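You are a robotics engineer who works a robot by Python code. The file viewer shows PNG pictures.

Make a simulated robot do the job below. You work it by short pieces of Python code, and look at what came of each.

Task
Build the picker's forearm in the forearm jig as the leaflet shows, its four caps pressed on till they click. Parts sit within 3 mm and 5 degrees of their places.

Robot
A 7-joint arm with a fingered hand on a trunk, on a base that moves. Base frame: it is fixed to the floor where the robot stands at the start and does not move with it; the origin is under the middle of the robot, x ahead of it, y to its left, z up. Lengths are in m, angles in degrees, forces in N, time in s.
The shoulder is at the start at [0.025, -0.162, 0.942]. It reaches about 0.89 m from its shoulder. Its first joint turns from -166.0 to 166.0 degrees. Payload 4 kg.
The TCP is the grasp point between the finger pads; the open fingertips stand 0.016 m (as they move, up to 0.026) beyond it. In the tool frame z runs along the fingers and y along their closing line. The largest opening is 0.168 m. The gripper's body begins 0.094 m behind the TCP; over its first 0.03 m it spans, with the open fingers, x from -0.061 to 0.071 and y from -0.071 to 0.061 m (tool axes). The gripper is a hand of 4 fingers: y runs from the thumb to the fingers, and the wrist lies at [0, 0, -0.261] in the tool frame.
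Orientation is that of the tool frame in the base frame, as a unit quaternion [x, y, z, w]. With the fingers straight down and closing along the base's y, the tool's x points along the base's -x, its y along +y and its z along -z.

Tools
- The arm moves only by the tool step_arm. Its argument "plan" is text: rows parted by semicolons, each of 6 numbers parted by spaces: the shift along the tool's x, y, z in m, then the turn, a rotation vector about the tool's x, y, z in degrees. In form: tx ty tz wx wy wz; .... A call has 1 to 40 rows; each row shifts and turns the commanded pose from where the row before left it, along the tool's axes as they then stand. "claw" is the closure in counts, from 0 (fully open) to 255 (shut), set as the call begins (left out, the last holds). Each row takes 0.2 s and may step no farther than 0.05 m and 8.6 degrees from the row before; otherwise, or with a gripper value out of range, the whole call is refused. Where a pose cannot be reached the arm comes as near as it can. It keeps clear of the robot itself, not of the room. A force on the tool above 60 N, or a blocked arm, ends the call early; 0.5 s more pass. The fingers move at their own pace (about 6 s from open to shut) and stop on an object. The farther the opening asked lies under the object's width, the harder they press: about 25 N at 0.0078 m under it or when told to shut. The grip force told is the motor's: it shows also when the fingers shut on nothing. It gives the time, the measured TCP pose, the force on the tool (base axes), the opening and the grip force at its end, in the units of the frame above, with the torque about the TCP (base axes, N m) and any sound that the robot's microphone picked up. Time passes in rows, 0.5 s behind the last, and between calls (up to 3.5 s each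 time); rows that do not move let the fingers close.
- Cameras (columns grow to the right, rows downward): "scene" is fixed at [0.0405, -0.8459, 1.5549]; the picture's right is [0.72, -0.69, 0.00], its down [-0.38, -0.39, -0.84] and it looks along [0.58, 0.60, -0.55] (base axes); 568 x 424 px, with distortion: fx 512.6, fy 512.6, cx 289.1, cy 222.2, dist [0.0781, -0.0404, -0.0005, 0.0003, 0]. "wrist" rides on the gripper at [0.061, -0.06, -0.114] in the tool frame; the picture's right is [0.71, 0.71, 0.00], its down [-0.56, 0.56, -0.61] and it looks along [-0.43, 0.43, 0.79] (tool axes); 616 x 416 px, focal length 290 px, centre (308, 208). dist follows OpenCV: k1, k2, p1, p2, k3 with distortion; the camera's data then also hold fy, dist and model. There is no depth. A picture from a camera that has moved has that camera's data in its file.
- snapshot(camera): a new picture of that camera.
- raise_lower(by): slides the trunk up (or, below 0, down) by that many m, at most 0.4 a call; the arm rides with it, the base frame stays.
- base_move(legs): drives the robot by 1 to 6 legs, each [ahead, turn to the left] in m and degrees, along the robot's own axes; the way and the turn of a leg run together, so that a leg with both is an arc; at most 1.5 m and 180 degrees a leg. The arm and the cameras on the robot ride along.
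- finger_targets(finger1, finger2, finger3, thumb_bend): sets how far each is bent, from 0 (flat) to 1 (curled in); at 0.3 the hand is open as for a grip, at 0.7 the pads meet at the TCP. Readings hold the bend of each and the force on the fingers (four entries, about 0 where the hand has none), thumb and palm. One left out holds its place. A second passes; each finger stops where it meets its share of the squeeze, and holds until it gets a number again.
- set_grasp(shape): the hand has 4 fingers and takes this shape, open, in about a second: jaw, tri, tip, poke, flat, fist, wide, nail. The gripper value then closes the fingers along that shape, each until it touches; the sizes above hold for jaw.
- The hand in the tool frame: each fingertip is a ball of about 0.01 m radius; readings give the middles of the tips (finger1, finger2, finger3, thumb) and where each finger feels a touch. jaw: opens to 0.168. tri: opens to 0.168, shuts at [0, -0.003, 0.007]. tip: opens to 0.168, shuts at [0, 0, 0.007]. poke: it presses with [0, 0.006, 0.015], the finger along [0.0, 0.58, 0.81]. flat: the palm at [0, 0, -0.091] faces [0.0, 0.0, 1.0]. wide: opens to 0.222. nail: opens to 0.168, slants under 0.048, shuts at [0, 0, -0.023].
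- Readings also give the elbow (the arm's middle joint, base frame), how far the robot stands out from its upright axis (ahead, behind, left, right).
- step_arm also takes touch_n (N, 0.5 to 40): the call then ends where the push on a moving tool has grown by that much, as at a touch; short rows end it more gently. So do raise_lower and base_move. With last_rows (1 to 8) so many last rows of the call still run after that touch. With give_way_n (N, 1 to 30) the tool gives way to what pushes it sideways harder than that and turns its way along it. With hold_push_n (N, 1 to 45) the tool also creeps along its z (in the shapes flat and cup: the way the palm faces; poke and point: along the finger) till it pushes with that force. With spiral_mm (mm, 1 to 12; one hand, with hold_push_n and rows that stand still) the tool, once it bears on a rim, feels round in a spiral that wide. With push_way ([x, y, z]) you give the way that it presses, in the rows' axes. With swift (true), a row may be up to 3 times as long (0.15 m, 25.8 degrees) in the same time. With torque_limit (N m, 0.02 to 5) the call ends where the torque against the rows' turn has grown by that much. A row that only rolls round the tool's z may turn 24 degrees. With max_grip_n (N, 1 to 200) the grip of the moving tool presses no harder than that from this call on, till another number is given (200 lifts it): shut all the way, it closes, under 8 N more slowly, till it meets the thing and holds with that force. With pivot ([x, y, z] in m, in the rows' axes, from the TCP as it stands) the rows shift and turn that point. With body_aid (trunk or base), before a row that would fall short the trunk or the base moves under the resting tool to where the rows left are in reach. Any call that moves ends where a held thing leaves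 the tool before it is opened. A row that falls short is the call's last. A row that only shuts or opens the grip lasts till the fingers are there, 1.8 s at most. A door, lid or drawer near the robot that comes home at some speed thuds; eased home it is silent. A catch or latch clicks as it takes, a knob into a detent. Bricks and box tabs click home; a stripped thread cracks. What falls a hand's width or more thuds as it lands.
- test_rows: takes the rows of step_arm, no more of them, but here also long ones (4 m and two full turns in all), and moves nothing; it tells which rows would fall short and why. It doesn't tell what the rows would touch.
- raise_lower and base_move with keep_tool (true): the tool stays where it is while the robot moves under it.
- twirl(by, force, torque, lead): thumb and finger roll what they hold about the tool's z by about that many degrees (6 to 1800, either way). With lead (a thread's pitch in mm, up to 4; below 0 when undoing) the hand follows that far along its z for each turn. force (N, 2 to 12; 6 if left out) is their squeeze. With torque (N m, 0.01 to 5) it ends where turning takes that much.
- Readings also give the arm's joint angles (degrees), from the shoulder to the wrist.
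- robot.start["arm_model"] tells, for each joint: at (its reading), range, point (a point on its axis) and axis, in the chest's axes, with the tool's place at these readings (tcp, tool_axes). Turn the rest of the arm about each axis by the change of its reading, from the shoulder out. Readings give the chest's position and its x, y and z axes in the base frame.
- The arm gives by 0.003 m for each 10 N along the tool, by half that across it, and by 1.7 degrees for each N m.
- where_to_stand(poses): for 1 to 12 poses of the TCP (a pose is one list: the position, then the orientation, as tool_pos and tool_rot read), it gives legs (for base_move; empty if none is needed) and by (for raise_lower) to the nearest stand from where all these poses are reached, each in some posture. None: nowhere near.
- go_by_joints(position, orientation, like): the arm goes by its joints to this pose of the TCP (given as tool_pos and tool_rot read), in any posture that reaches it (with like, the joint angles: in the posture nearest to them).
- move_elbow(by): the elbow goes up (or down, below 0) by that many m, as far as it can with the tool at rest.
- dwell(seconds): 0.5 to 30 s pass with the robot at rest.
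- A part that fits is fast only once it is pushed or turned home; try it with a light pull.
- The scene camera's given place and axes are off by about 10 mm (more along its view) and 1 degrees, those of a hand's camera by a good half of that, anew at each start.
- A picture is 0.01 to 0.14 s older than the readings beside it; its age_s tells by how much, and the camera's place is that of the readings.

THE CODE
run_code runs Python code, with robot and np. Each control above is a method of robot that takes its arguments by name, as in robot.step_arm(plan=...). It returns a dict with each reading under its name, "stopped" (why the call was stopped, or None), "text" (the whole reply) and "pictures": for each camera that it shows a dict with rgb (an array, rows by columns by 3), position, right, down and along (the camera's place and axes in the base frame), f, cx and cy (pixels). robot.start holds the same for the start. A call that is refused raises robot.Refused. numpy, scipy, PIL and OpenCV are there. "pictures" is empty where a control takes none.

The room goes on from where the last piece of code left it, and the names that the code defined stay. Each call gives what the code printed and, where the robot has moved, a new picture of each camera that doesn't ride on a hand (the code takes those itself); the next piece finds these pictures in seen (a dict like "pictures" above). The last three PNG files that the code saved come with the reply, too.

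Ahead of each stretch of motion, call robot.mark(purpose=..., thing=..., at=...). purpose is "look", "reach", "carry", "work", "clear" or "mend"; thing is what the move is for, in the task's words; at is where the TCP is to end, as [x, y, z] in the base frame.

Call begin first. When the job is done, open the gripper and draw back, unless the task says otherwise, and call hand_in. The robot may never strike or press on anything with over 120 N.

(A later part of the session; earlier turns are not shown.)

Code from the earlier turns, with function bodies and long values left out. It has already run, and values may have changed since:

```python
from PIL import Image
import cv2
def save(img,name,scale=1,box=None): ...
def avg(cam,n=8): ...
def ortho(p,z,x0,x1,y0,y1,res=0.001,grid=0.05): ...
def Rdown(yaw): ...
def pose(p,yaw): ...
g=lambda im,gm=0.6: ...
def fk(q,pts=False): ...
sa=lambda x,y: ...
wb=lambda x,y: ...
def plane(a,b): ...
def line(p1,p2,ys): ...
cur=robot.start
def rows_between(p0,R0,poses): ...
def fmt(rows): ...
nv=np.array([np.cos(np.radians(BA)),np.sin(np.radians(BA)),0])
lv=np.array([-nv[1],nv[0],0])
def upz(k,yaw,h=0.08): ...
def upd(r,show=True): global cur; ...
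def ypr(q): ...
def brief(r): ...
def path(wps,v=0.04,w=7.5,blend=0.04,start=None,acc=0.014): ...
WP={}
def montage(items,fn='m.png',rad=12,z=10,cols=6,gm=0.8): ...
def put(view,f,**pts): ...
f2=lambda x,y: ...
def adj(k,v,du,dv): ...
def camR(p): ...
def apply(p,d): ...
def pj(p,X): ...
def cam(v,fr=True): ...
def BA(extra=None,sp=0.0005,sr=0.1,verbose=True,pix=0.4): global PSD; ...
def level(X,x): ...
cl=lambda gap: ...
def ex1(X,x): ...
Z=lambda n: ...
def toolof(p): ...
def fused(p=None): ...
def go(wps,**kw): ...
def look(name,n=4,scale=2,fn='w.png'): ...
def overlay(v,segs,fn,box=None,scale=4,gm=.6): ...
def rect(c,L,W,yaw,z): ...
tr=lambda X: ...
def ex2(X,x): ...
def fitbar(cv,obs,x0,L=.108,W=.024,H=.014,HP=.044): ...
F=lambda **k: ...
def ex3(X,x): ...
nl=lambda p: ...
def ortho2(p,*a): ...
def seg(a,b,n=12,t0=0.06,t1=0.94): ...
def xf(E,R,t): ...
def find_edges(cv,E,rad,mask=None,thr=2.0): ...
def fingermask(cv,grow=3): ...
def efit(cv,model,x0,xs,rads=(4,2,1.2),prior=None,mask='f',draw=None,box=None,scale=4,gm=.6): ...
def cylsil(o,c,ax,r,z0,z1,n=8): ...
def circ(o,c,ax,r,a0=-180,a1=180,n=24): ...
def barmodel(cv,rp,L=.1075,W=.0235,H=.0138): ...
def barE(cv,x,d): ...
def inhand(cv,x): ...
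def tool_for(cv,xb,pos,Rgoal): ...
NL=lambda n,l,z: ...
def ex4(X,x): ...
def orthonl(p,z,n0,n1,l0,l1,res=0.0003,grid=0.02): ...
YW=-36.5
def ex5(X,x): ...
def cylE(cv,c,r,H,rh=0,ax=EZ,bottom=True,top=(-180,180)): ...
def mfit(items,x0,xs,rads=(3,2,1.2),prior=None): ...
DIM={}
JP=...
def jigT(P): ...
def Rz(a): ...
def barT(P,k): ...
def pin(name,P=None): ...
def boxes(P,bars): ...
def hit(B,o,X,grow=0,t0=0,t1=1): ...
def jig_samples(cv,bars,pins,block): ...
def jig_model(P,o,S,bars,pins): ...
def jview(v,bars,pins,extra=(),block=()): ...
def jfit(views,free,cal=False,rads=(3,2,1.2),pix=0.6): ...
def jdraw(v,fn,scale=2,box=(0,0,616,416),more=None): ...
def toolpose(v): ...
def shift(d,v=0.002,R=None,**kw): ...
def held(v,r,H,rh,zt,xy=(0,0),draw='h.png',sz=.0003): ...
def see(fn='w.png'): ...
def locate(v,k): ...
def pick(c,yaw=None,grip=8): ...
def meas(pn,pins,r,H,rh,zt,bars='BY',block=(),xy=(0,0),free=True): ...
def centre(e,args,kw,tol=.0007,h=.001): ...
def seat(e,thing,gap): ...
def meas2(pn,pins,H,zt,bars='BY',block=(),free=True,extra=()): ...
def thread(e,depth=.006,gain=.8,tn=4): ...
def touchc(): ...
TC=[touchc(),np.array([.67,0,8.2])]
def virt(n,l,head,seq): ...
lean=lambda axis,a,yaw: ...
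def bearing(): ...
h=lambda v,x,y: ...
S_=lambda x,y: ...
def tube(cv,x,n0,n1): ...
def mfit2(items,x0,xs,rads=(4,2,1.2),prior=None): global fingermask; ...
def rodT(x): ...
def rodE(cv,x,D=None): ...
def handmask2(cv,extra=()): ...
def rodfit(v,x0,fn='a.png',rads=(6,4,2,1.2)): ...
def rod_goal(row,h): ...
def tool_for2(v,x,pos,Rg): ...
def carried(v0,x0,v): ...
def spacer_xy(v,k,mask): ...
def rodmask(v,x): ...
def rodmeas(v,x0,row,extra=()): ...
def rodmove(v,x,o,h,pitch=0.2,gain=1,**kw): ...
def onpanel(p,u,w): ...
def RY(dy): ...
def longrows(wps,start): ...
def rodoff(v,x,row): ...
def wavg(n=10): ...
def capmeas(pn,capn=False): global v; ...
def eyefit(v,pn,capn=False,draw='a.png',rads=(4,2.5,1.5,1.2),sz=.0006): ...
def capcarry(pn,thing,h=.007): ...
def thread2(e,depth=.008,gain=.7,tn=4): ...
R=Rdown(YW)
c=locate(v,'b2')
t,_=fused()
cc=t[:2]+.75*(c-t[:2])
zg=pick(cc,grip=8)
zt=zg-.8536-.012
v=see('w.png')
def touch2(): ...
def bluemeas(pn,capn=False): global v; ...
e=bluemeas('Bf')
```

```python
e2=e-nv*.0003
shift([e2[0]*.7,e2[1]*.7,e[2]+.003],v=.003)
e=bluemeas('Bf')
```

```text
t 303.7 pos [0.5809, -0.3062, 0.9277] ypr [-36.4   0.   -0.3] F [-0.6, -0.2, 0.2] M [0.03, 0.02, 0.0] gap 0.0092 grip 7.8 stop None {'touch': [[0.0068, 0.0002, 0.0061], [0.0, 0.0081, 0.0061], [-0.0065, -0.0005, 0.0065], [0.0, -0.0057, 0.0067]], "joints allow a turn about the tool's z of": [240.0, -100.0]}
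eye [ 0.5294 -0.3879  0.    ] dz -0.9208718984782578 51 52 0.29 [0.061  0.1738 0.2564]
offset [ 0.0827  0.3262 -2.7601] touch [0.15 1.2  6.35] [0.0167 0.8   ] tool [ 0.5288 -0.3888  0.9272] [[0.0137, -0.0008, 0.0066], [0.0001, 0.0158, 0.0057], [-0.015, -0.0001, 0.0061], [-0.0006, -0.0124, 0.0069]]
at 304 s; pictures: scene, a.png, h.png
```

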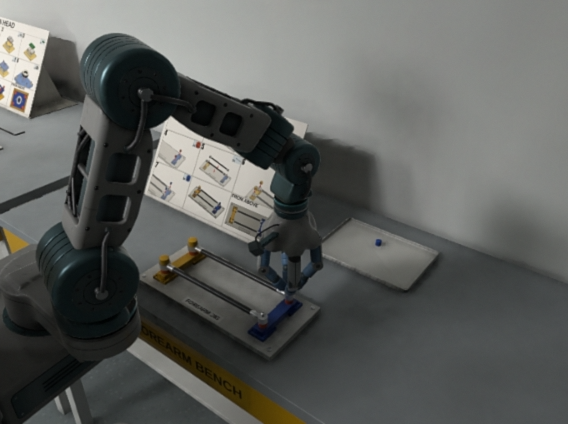

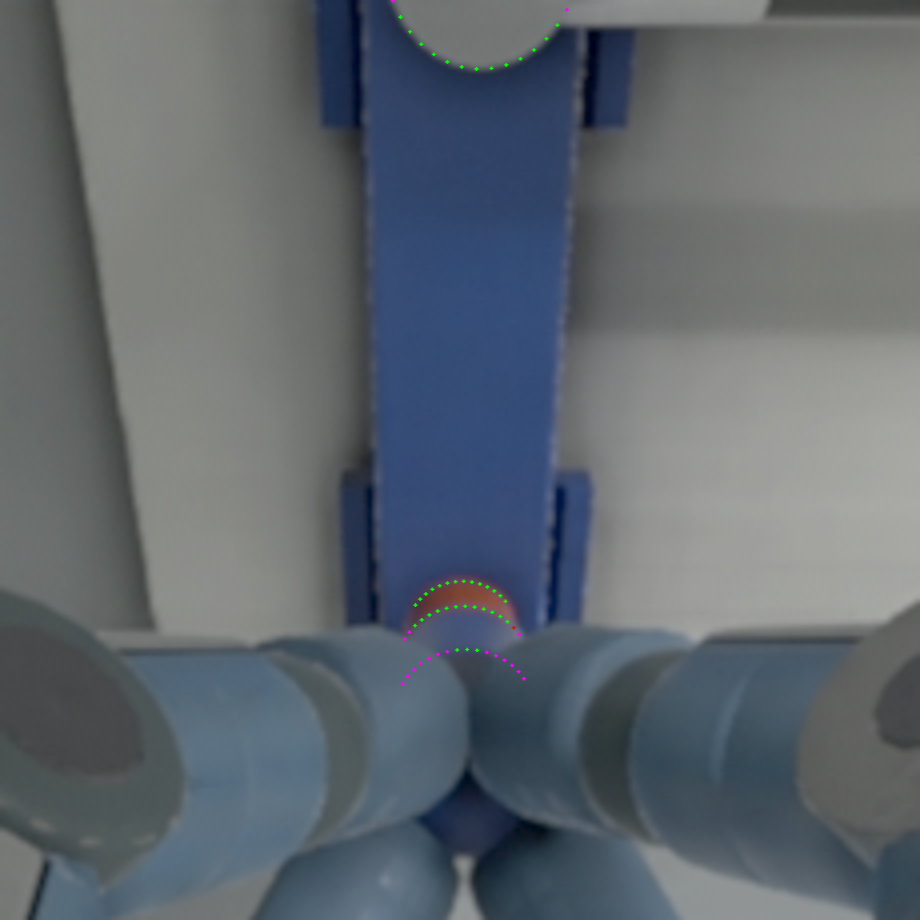

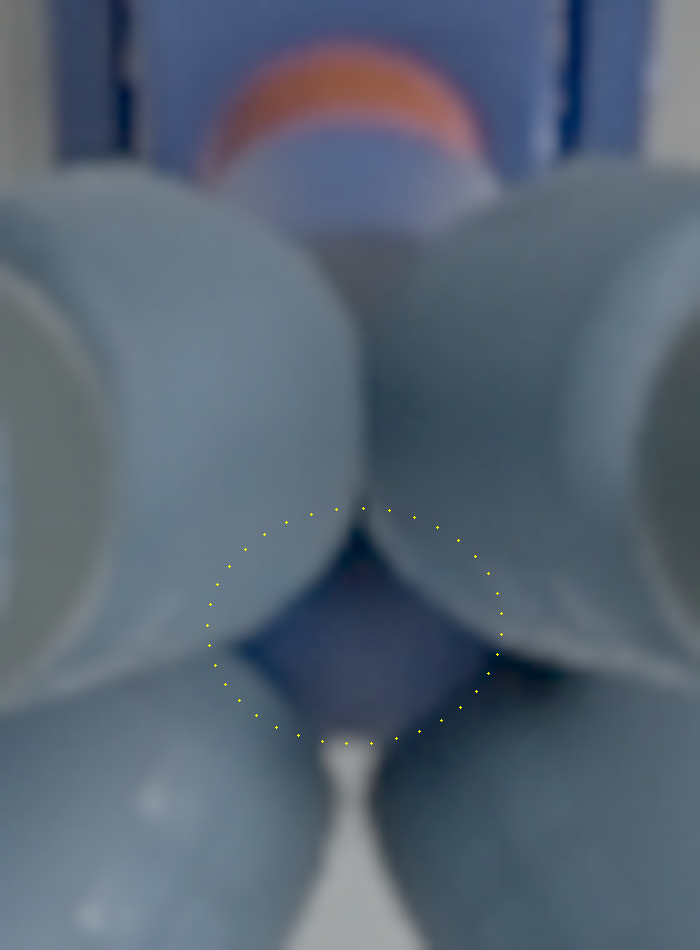

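```python
thread2(e-nv*.0004,depth=.007)
e=bluemeas('Bf')
```

```text
t 305.6 pos [0.5778, -0.307, 0.9184] ypr [-36.4   0.   -0.3] F [-0.2, 0.6, 2.4] M [-0.01, -0.04, 0.0] gap 0.0086 grip 8.3 stop None {'touch': [[0.0074, 0.0001, 0.0052], [0.0, 0.0081, 0.0068], [-0.0074, -0.0001, 0.0055], [0.0002, -0.0061, 0.0068]], "joints allow a turn about the tool's z of": [240.0, -100.0]}
eye [ 0.5283 -0.3881  0.    ] dz -1.6994869152630403 43 43 0.27 [0.0642 0.176  0.2893]
offset [ 1.0692 -0.0271  4.9181] touch [0.    1.    6.075] [0.0125 0.85  ] tool [ 0.5266 -0.3887  0.9188] [[0.0137, -0.0008, 0.0066], [-0.0004, 0.015, 0.0074], [-0.015, -0.0001, 0.0061], [-0.0006, -0.0124, 0.0069]]
at 306 s; pictures: scene, a.png, h.png
```

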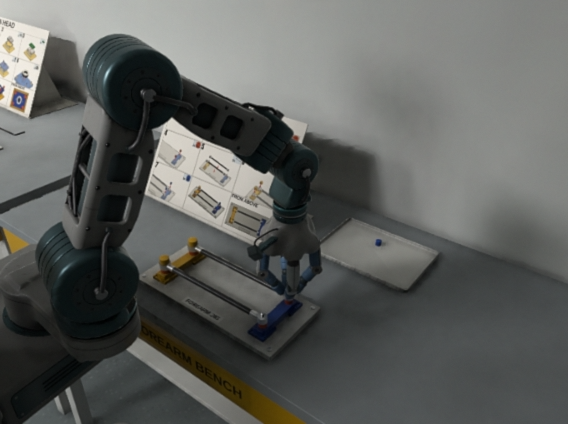

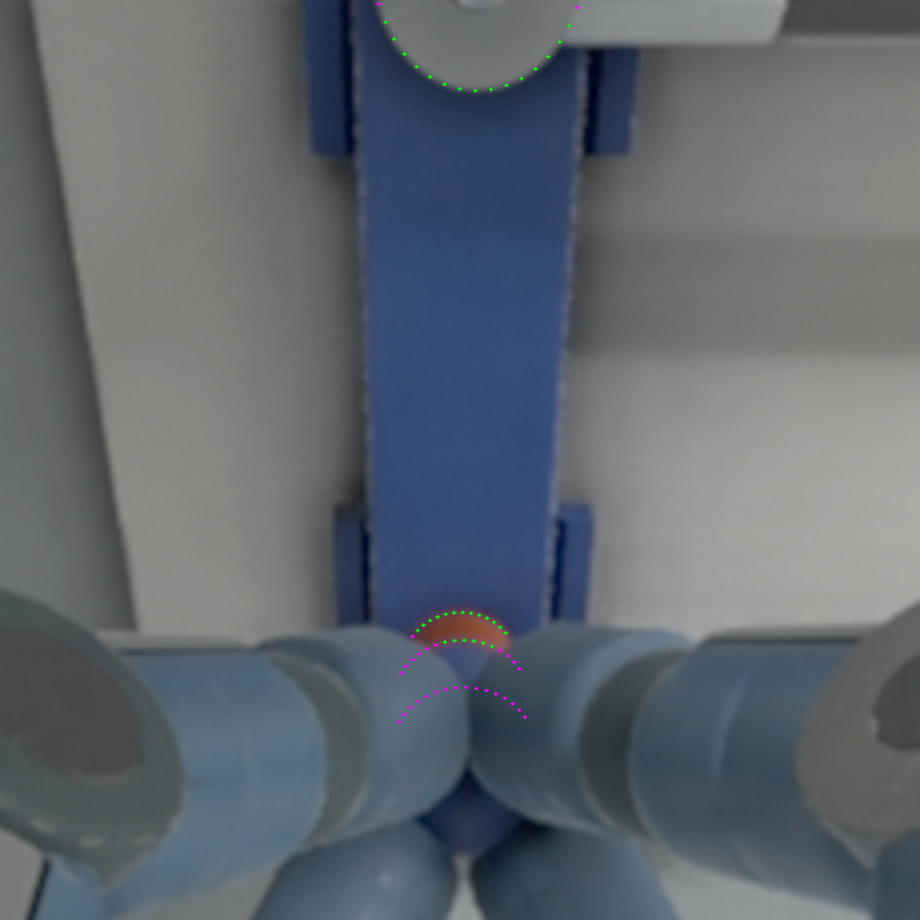

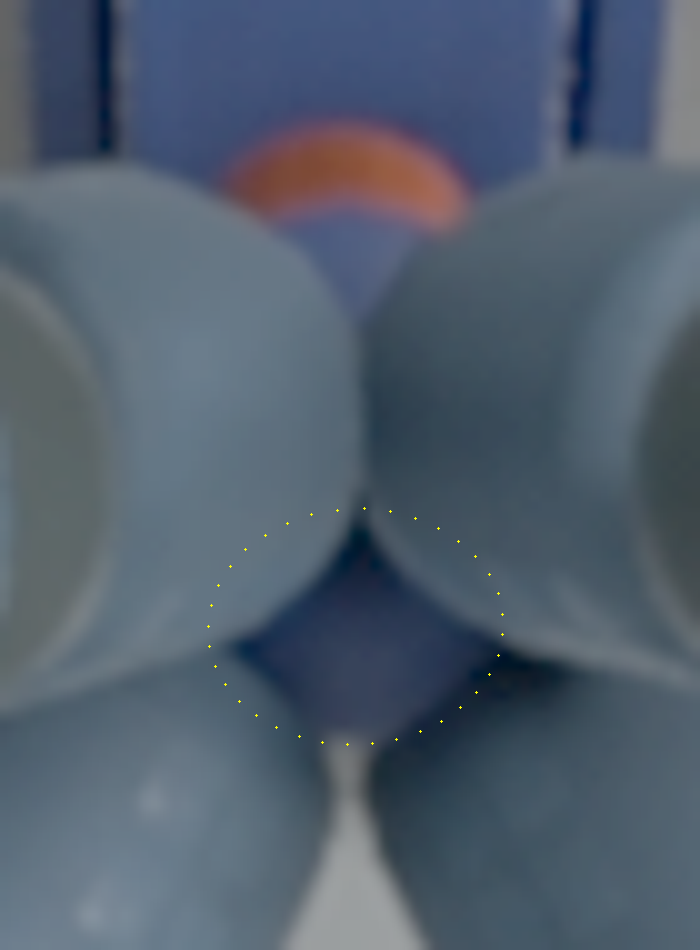

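```python
t,R=fused();robot.mark(purpose='work',thing='first blue cap',at=[t[0],t[1],.915])
vB=v
shift([.0003,0,-.008],v=.0012,touch_n=22,claw=255,max_grip_n=16)
print(cur.get('heard'),cur['finger forces'])
```

```text
t 307.2 pos [0.5801, -0.3068, 0.9175] ypr [-36.4  -0.1  -0.1] F [-2.5, -0.7, 17.2] M [0.02, 0.03, 0.0] gap 0.0087 grip 16.1 stop None {'touch': [[0.0071, 0.0001, 0.0056], [0.0001, 0.0087, 0.0058], [-0.0068, 0.0001, 0.0056], [-0.0002, -0.0051, 0.0055]], "joints allow a turn about the tool's z of": [240.0, -100.0], 'heard': 'snap'}
snap [16.9, 18.1, 15.7, 0.1, 18.0, 0.0]
at 307 s; pictures: scene
```

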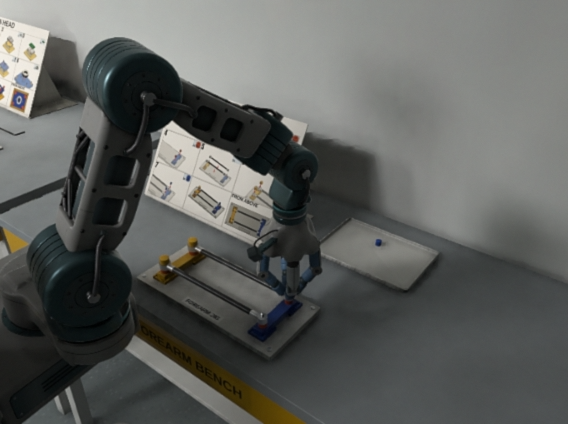

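```python
A0=wavg(4)
shift([0,0,.0105],v=.0025,max_grip_n=10,extra=3)
A1=wavg(4);print(fused()[0],cur['finger forces'])
save(np.hstack([g(a,.5)[110:235,271:361] for a in(WP[vB]['rgb'],A0,A1)]),'h.png',6)
```

```text
t 309.3 pos [0.5779, -0.3049, 0.9197] ypr [-36.3  -0.   -0.1] F [-1.8, -0.5, -2.4] M [0.03, -0.04, -0.02] gap 0.0082 grip 9.6 stop None {'mean force': [-0.86, -0.27, -1.14], 'touch': [[0.0069, 0.0005, 0.0062], [-0.0003, 0.0078, 0.0065], [-0.0069, -0.0005, 0.0067], [0.0001, -0.0065, 0.006]], "joints allow a turn about the tool's z of": [240.0, -100.0]}
[ 0.5787 -0.3049  0.9205] [8.3, 10.7, 8.6, 0.0, 10.7, 0.1]
at 309 s; pictures: scene, h.png
```

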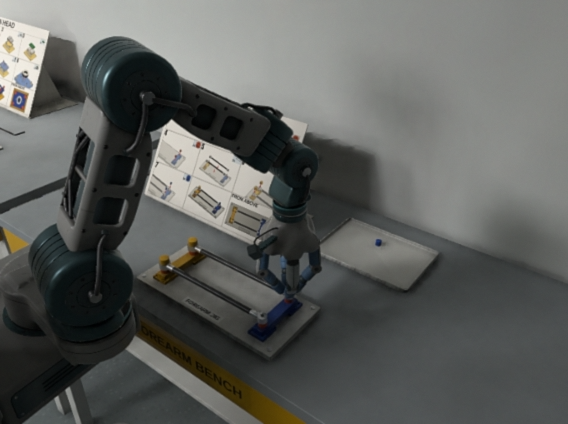

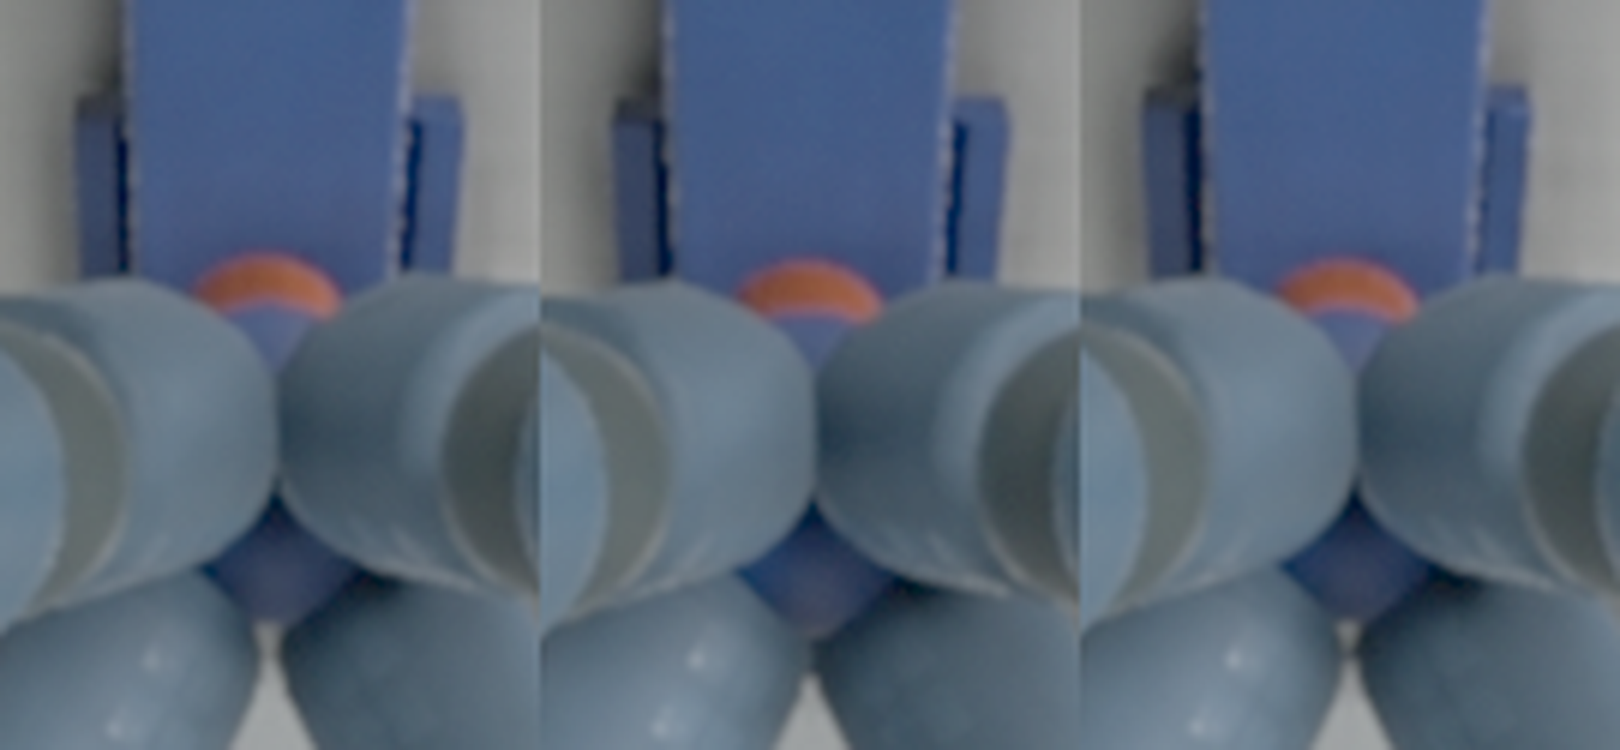

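```python
shift([0,-.0004,-.0036],v=.002)
t,R=fused()
robot.mark(purpose='clear',thing='first blue cap',at=[t[0],t[1],.955])
upd(robot.step_arm(plan=Z(1),claw=cl(.025)))
shift([0,0,.036],v=.016)
v=see('a.png')
c=DIM['b1'][:2]
robot.mark(purpose='reach',thing='second blue cap',at=[c[0],c[1],.872])
R=Rdown(YW)
go([(NL(.62,-.398,.958),R),(NL(.81,-.418,.93),R),([c[0],c[1],.894],R)],acc=.011)
v=see('w.png');c=locate(v,'b1');print(cur['fingertips'])
```

```text
t 310.2 pos [0.5794, -0.3044, 0.9172] ypr [-36.1  -0.1  -0.1] F [0.7, -0.1, 3.0] M [-0.04, -0.02, -0.01] gap 0.0083 grip 9.7 stop None {'touch': [[0.0071, -0.0002, 0.0063], [0.0001, 0.0073, 0.0073], [-0.0075, 0.0005, 0.0061], [-0.0001, -0.0059, 0.0075]], "joints allow a turn about the tool's z of": [240.0, -100.0]}
t 311.1 pos [0.5776, -0.3064, 0.9168] ypr [-36.3  -0.   -0.1] F [-0.2, 0.1, -0.2] M [0.01, 0.04, -0.02] gap 0.0255 grip 0.1 stop None {'mean force': [0.5, 0.32, 1.71], "joints allow a turn about the tool's z of": [240.0, -100.0]}
t 312.1 pos [0.5805, -0.3072, 0.9519] ypr [-36.3  -0.1  -0.1] F [-0.4, -0.4, -0.1] M [0.02, 0.01, 0.01] gap 0.0251 grip 0.2 stop None {"joints allow a turn about the tool's z of": [240.0, -100.0]}
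t 314.8 pos [0.89, -0.2916, 0.8931] ypr [-36.7   0.    0. ] F [0.1, 0.0, 0.0] M [-0.01, 0.02, -0.02] gap 0.0251 grip 0.0 stop None {"joints allow a turn about the tool's z of": [240.0, -150.0]}
b1 at [ 0.8893 -0.2922] shift [0.5683 0.0179] 37 43 tool [ 0.8897 -0.2918  0.8935]
[[0.0214, -0.0001, 0.0064], [-0.0001, 0.0225, 0.0064], [-0.0216, -0.0006, 0.0055], [0.0003, -0.022, 0.0079]]
at 315 s; pictures: scene, a.png, w.png, h.png
```

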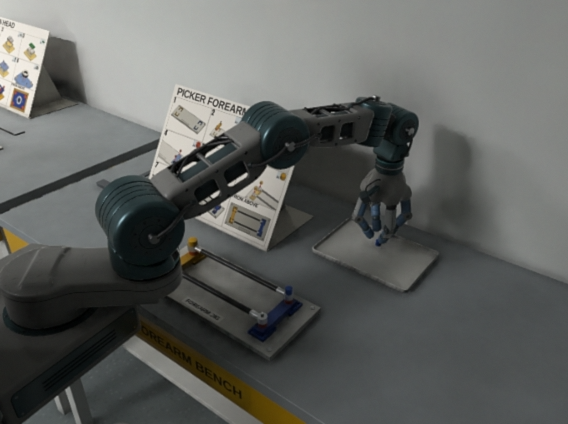

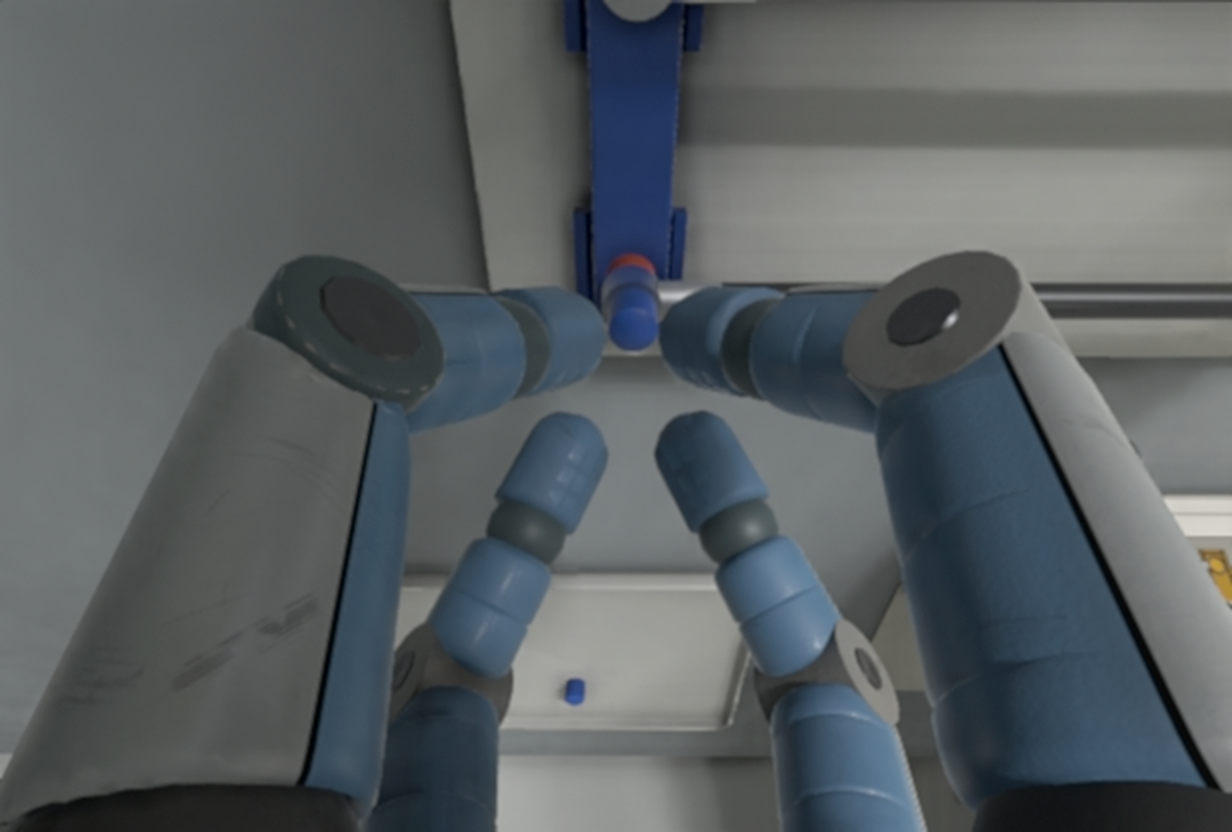

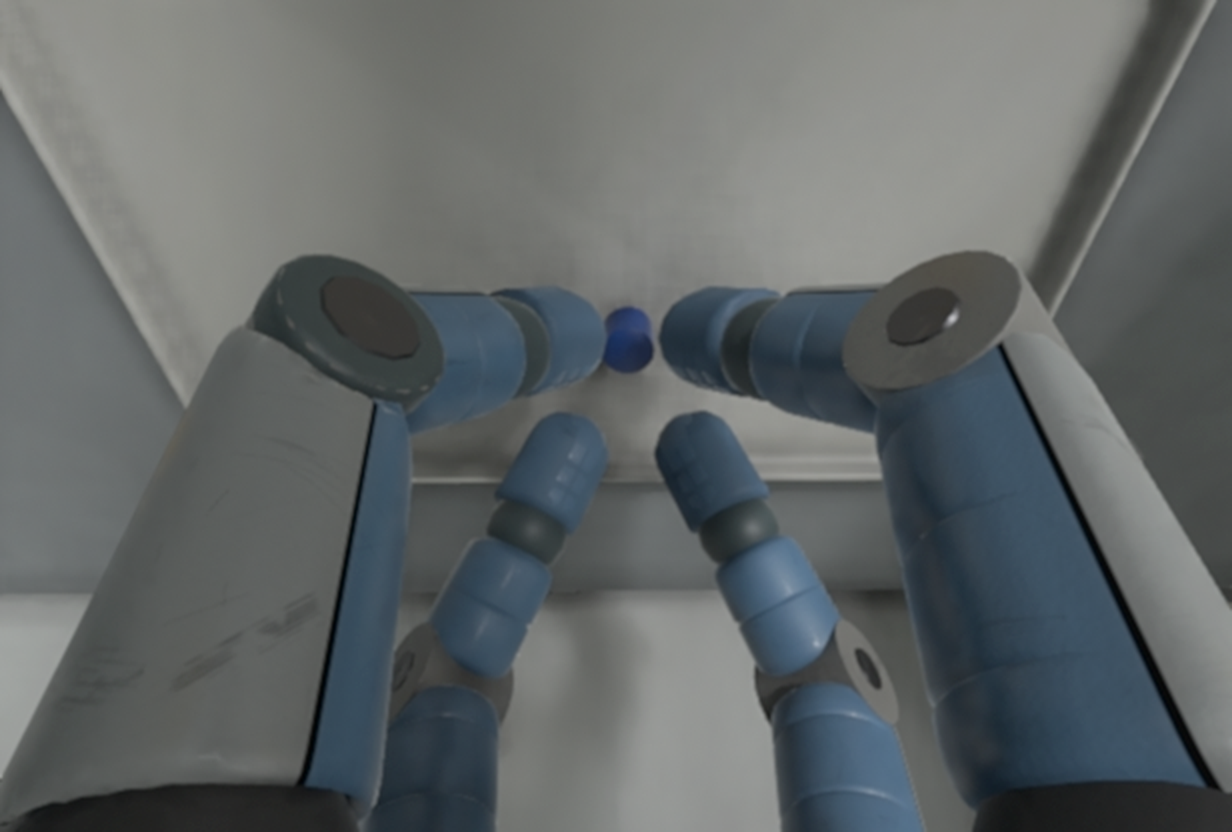

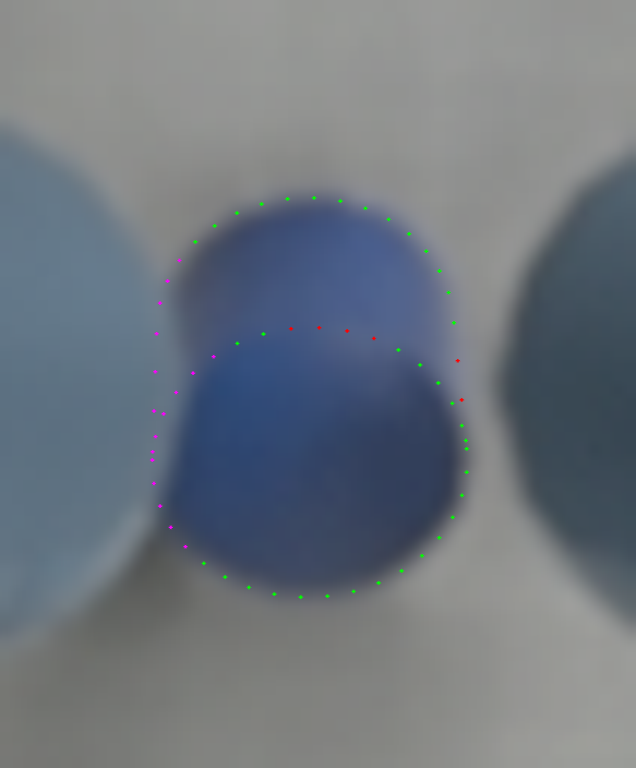

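```python
t,_=fused();cc=t[:2]+.75*(c-t[:2])
zg=pick(cc,grip=8);zt=zg-.8536-.012;print(zg,zt,cur['fingertips'],fused()[0][:2]-c)
v=see(None);save(g(wavg(6),.5),'h.png',10,(281,150,351,235))
```

```text
t 317.6 pos [0.888, -0.2914, 0.8726] ypr [-36.3  -0.1   0.3] F [0.6, -0.3, 1.4] M [-0.03, 0.02, 0.02] gap 0.0257 grip 0.1 stop stopped in row 11: the force on the tool changed by as much as was asked; the commanded pose now lies on the row's line, as far along as the tool got {'touch': [None, [0.0023, 0.023, 0.0173], None, None], "joints allow a turn about the tool's z of": [240.0, -150.0], 'stopped in row 11': "the force on the tool changed by as much as was asked; the commanded pose now lies on the row's line, as far along as the tool got"}
touch z 0.8723958796302109
t 319.1 pos [0.8879, -0.2914, 0.8726] ypr [-36.3  -0.1   0.3] F [0.0, 0.3, 0.3] M [0.02, -0.04, 0.02] gap 0.0095 grip 7.7 stop None {'mean force': [-0.04, 0.31, 1.16], 'touch': [[0.0062, -0.0004, 0.0063], [0.0, 0.0077, 0.0074], [-0.0084, 0.0004, 0.0052], [0.0001, -0.0067, 0.0076]], "joints allow a turn about the tool's z of": [240.0, -150.0]}
[6.8, 8.6, 7.2, 0.0, 8.2, 0.1] [-1.1    0.5    6.625]
0.8724043464753858 0.006804346475385758 [[0.0126, 0.0004, 0.0059], [-0.0003, 0.014, 0.0076], [-0.0152, -0.0004, 0.0063], [-0.0002, -0.0142, 0.0074]] [-0.0013 -0.0001]
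at 319 s; pictures: scene, h.png
```

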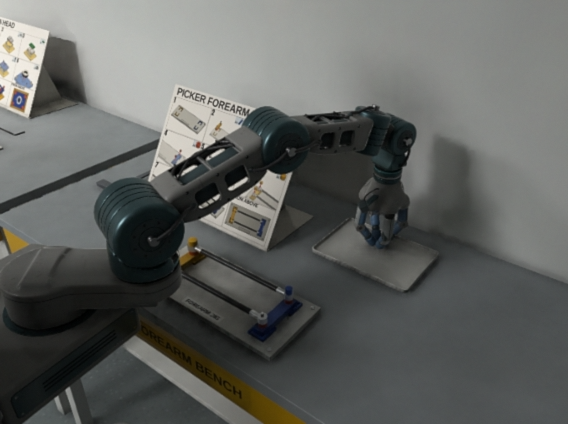

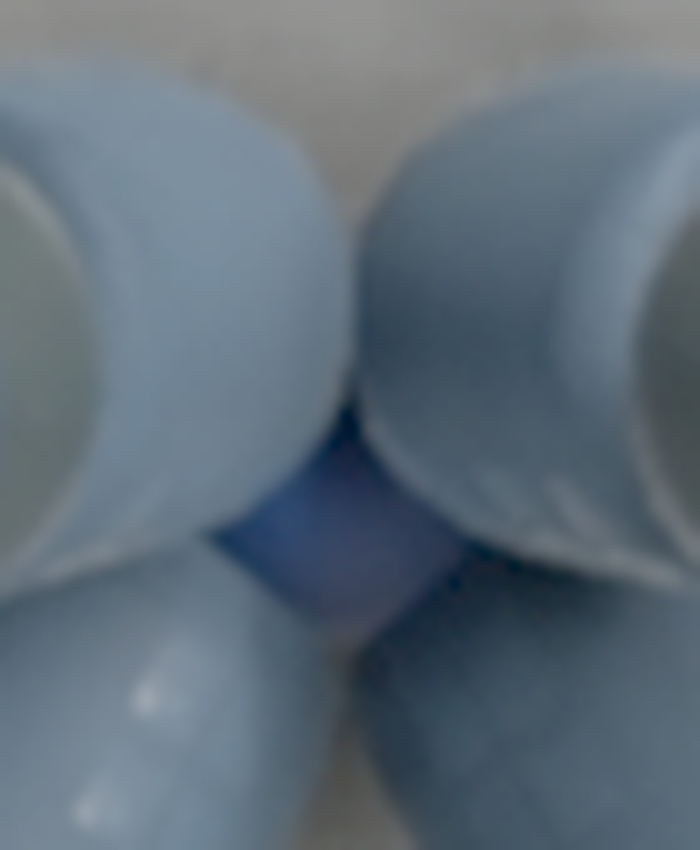

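```python
TC.clear();TC.append(touchc());HX=np.array([-.8,.3])/1e3;zt=.0063
JP['Bl']=-.0003;JP['Bn']=-.0007
capcarry('Bn','second blue cap')
e=bluemeas('Bn',True)
```

```text
t 323.0 pos [0.5004, -0.3171, 0.9344] ypr [-36.7   0.2  -0.1] F [0.2, 0.9, 0.7] M [0.01, 0.02, 0.0] gap 0.0095 grip 8.1 stop None {'touch': [[0.006, 0.0003, 0.0056], [-0.0001, 0.007, 0.0067], [-0.0086, 0.0004, 0.0056], [0.0001, -0.0073, 0.0066]], "joints allow a turn about the tool's z of": [240.0, -100.0]}
eye [ 0.449  -0.3879  0.    ] dz -0.49316665640049534 87 91 0.32 [0.1351 0.1316 0.1749]
offset [ 0.1586  1.1413 -8.4242] touch [-1.3   -0.15   6.125] [-1.2    0.175] tool [ 0.4479 -0.3884  0.9337] [[0.0126, 0.0004, 0.0059], [-0.0003, 0.014, 0.0076], [-0.0152, -0.0004, 0.0063], [-0.0002, -0.0142, 0.0074]]
at 323 s; pictures: scene, a.png, h.png
```

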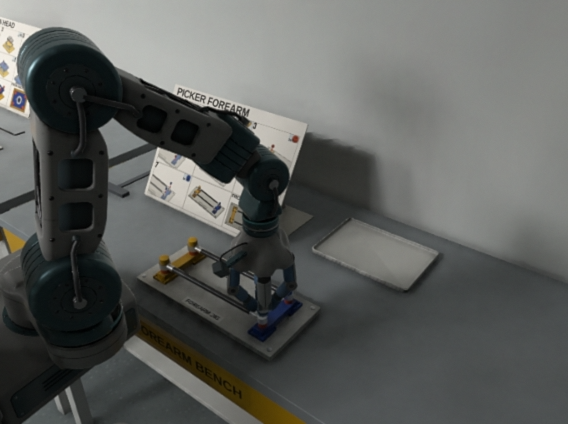

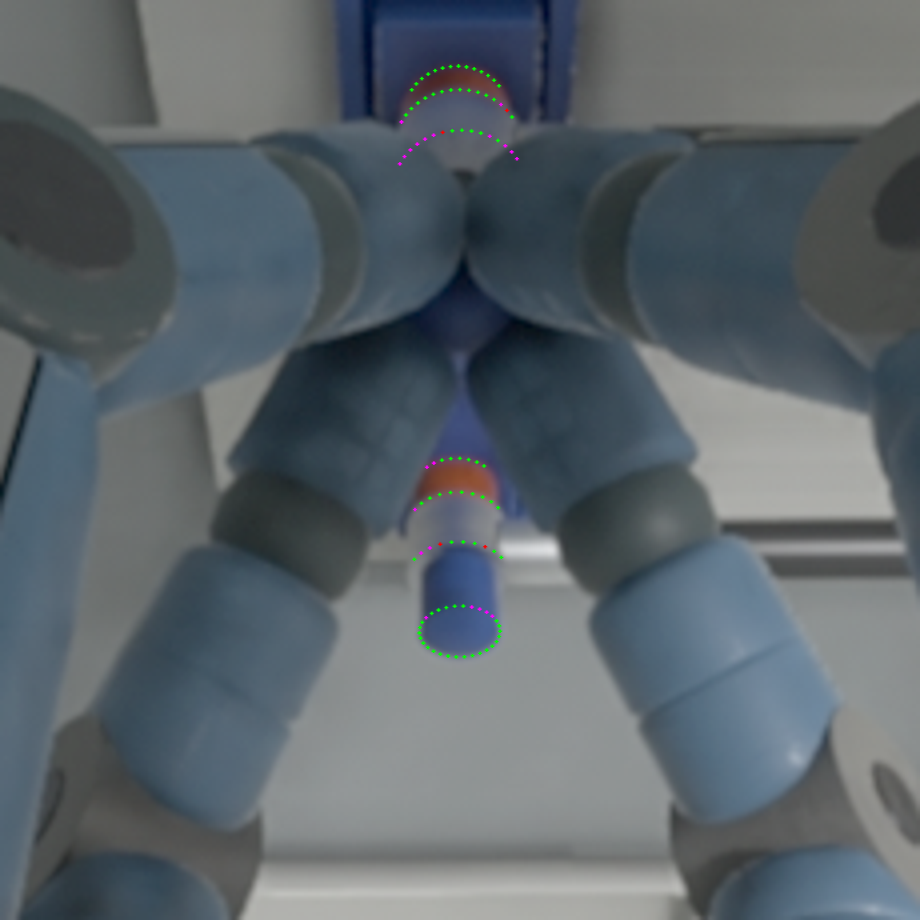

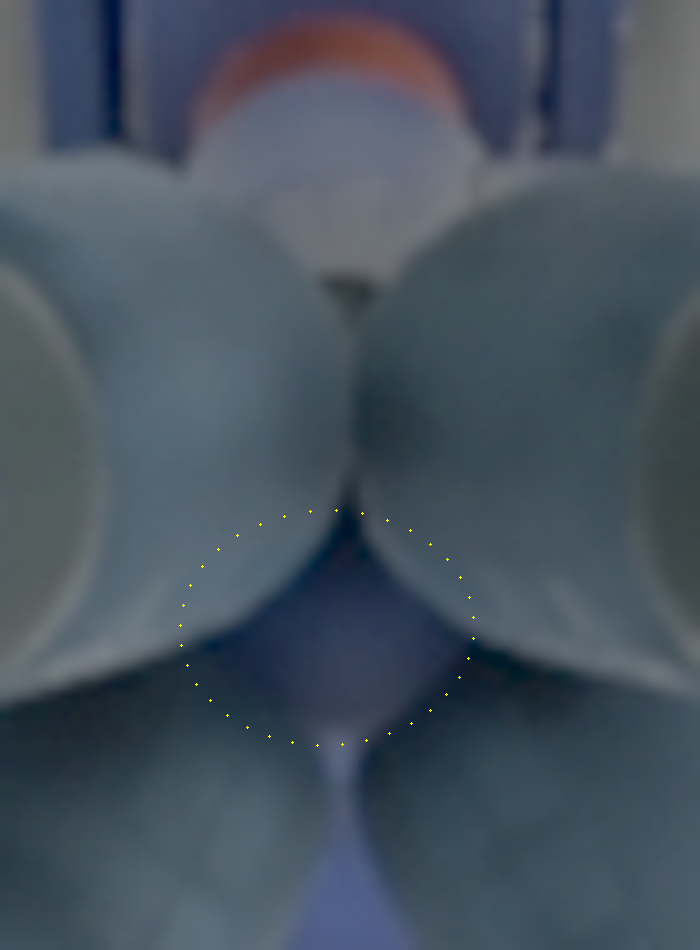

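```python
thread2(e-lv*.0003,depth=.0068,tn=3.5)
e=bluemeas('Bn',True)
```

```text
t 325.9 pos [0.499, -0.3172, 0.9188] ypr [-36.8   0.2  -0.1] F [1.1, 0.6, 2.5] M [0.01, 0.0, 0.04] gap 0.0092 grip 8.4 stop None {'touch': [[0.006, 0.0002, 0.0061], [0.0002, 0.0072, 0.0066], [-0.0081, 0.0005, 0.0054], [0.0, -0.0068, 0.0065]], "joints allow a turn about the tool's z of": [240.0, -100.0]}
eye [ 0.4482 -0.3874  0.    ] dz -0.5998891218226393 76 84 0.32 [0.173  0.1614 0.1711]
offset [0.319  0.6571 6.3033] touch [-1.05  0.2   6.15] [-1.15    0.1833] tool [ 0.447  -0.3874  0.9189] [[0.0126, 0.0004, 0.0059], [-0.0003, 0.014, 0.0076], [-0.0152, -0.0004, 0.0063], [-0.0002, -0.0142, 0.0074]]
at 326 s; pictures: scene, a.png, h.png
```

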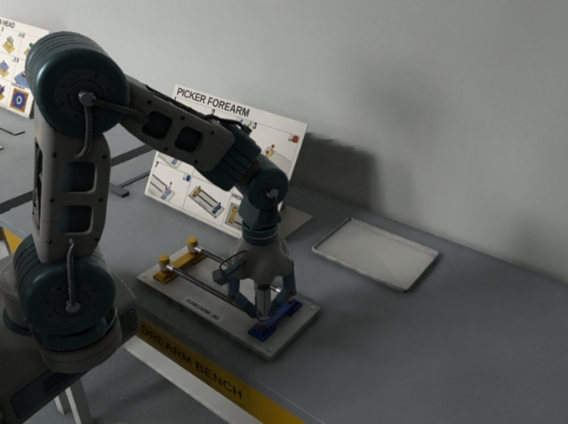

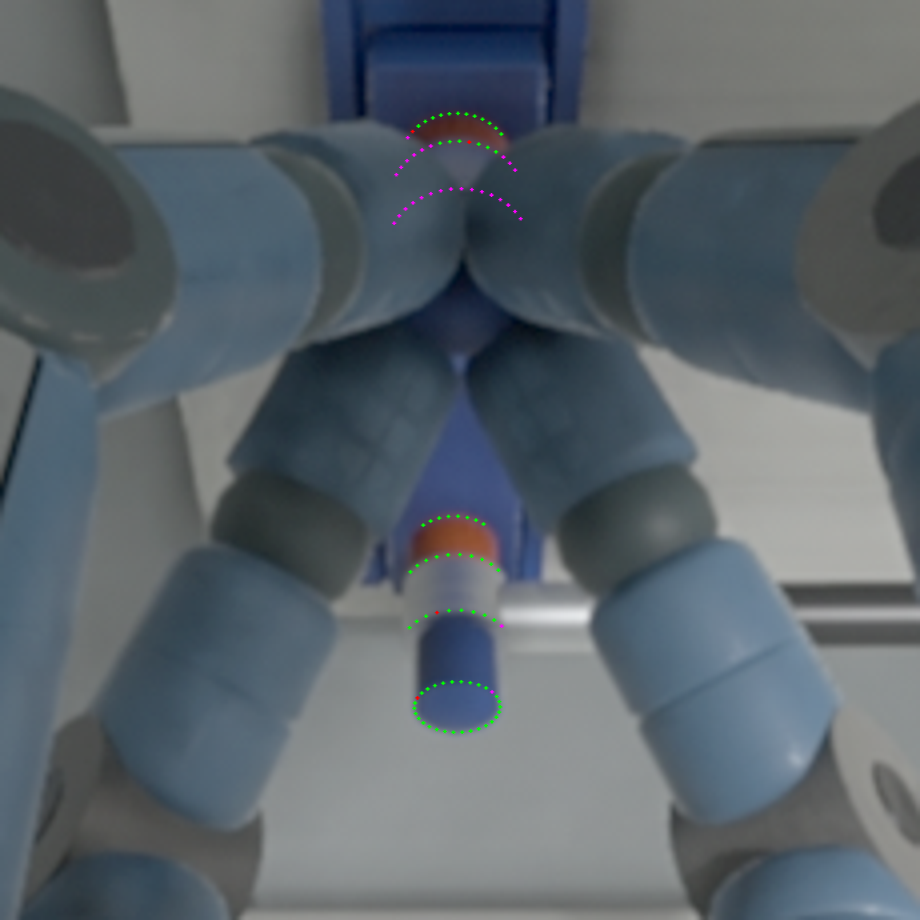

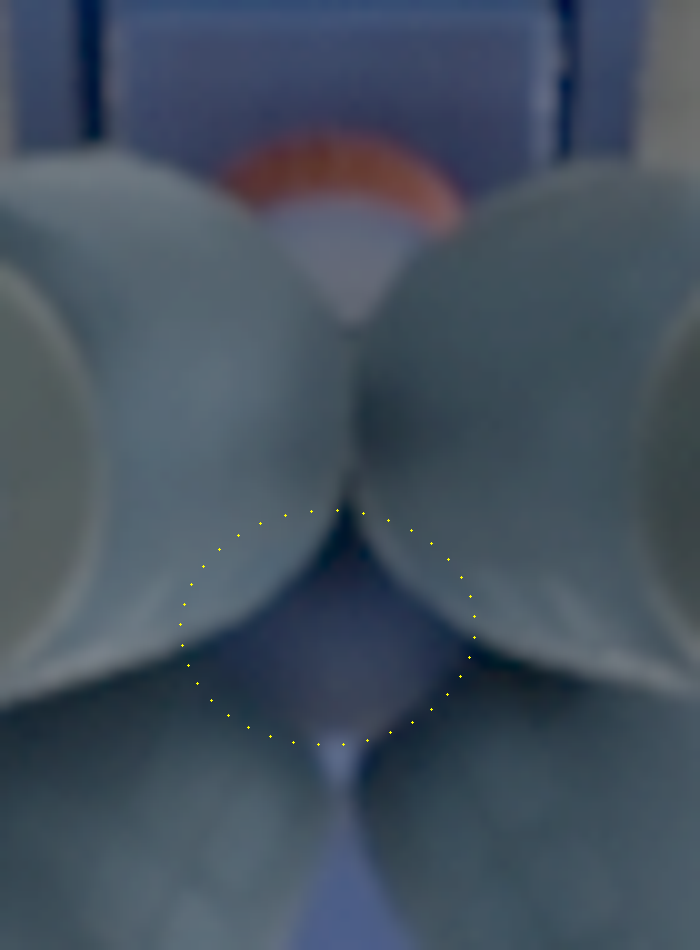

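```python
t,R=fused();robot.mark(purpose='work',thing='second blue cap',at=[t[0],t[1],.915])
vB=v
shift([.0003,0.0001,-.008],v=.0012,touch_n=22,claw=255,max_grip_n=16)
print(cur.get('heard'),cur['finger forces'])
if cur.get('heard'):
    A0=wavg(4)
    shift([0,0,.0105],v=.0025,max_grip_n=10,extra=3)
    A1=wavg(4);print(fused()[0],cur['finger forces'])
    save(np.hstack([g(a,.5)[110:235,271:361] for a in(WP[vB]['rgb'],A0,A1)]),'h.png',6)
```

```text
t 327.8 pos [0.5001, -0.3167, 0.9157] ypr [-36.8  -0.   -0.1] F [-0.7, -2.0, 16.6] M [-0.02, -0.05, 0.03] gap 0.0106 grip 15.8 stop None {'touch': [[0.0061, 0.0004, 0.0057], [-0.0004, 0.0065, 0.0067], [-0.0076, -0.0005, 0.0065], [-0.0009, -0.0065, 0.0051]], "joints allow a turn about the tool's z of": [240.0, -100.0], 'heard': 'snap'}
snap [15.8, 18.2, 16.8, 0.1, 18.5, 0.0]
t 329.9 pos [0.4996, -0.3153, 0.9197] ypr [-36.8   0.1  -0. ] F [2.0, 0.4, -1.8] M [-0.03, -0.04, 0.0] gap 0.0095 grip 9.7 stop None {'mean force': [1.7, -0.17, -1.63], 'touch': [[0.0061, 0.0, 0.006], [0.0004, 0.0073, 0.0074], [-0.0083, 0.0, 0.0055], [0.0003, -0.0072, 0.0075]], "joints allow a turn about the tool's z of": [240.0, -100.0]}
[ 0.4996 -0.3154  0.9195] [7.7, 10.1, 9.6, 0.0, 8.9, 0.0]
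at 330 s; pictures: scene, h.png
```

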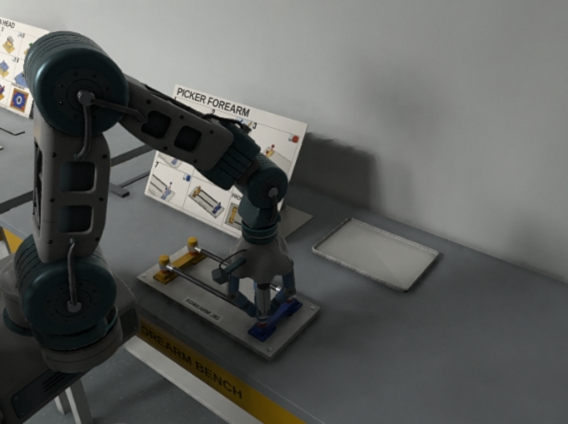

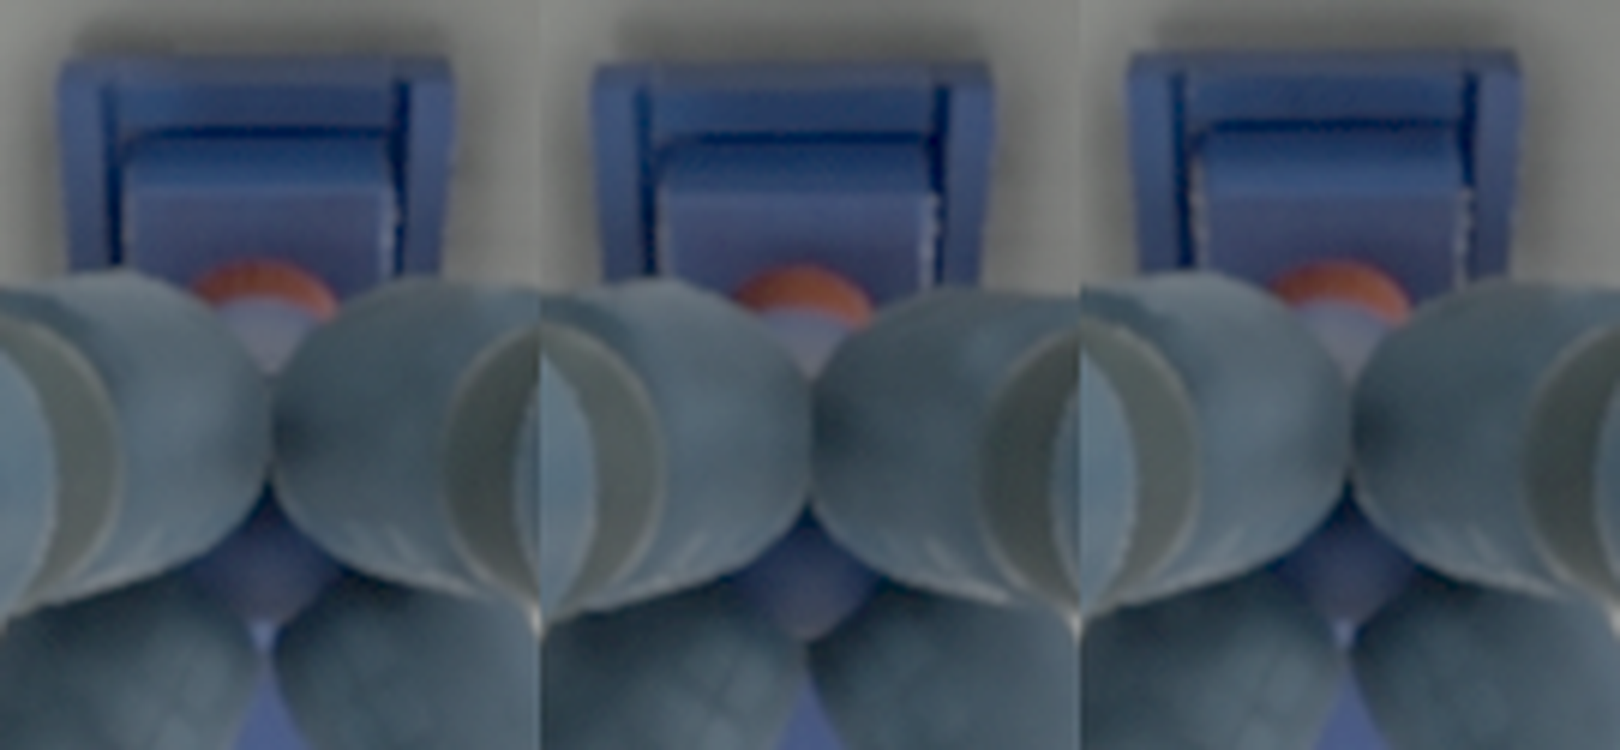

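```python
shift([.0005,0,-.003],v=.002)
t,R=fused();E=NL(.46,-.27,1.05)
robot.mark(purpose='clear',thing='forearm',at=list(E))
upd(robot.step_arm(plan=Z(1),claw=cl(.026)))
shift([0,0,.04],v=.016)
go([(NL(.452,-.36,1.01),Rdown(YW)),(E,Rdown(YW))],v=.025,acc=.009,claw=0)
v=see('w.png');print(cur['finger_gap'])
im=avg('scene',12);im=im['rgb'] if isinstance(im,dict) else im
save(g(im,.7),'c.png',7,(130,225,330,365))
```

```text
t 330.8 pos [0.5007, -0.3166, 0.9178] ypr [-36.8   0.2  -0.2] F [-0.3, -0.8, 1.2] M [0.01, 0.0, -0.03] gap 0.0094 grip 10.1 stop None {'touch': [[0.0053, 0.0002, 0.0063], [-0.0004, 0.0077, 0.0071], [-0.0082, -0.0002, 0.006], [0.0005, -0.0075, 0.0076]], "joints allow a turn about the tool's z of": [240.0, -100.0]}
t 331.8 pos [0.4997, -0.3167, 0.9178] ypr [-36.7   0.1  -0. ] F [0.2, 0.6, 1.1] M [-0.01, -0.02, -0.02] gap 0.0266 grip 0.1 stop None {'mean force': [-0.72, -0.67, 0.6], "joints allow a turn about the tool's z of": [240.0, -100.0]}
t 332.8 pos [0.4998, -0.3153, 0.9587] ypr [-36.8   0.1  -0. ] F [-0.1, -0.6, -0.1] M [0.01, 0.02, 0.01] gap 0.0266 grip 0.2 stop None {"joints allow a turn about the tool's z of": [240.0, -100.0]}
t 335.1 pos [0.4945, -0.1991, 1.0514] ypr [-36.4   0.1  -0.3] F [0.3, 0.3, -0.5] M [0.0, 0.0, 0.02] gap 0.1681 grip 0.0 stop None {"joints allow a turn about the tool's z of": [220.0, -120.0]}
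0.1681
at 335 s; pictures: scene, w.png, c.png
```

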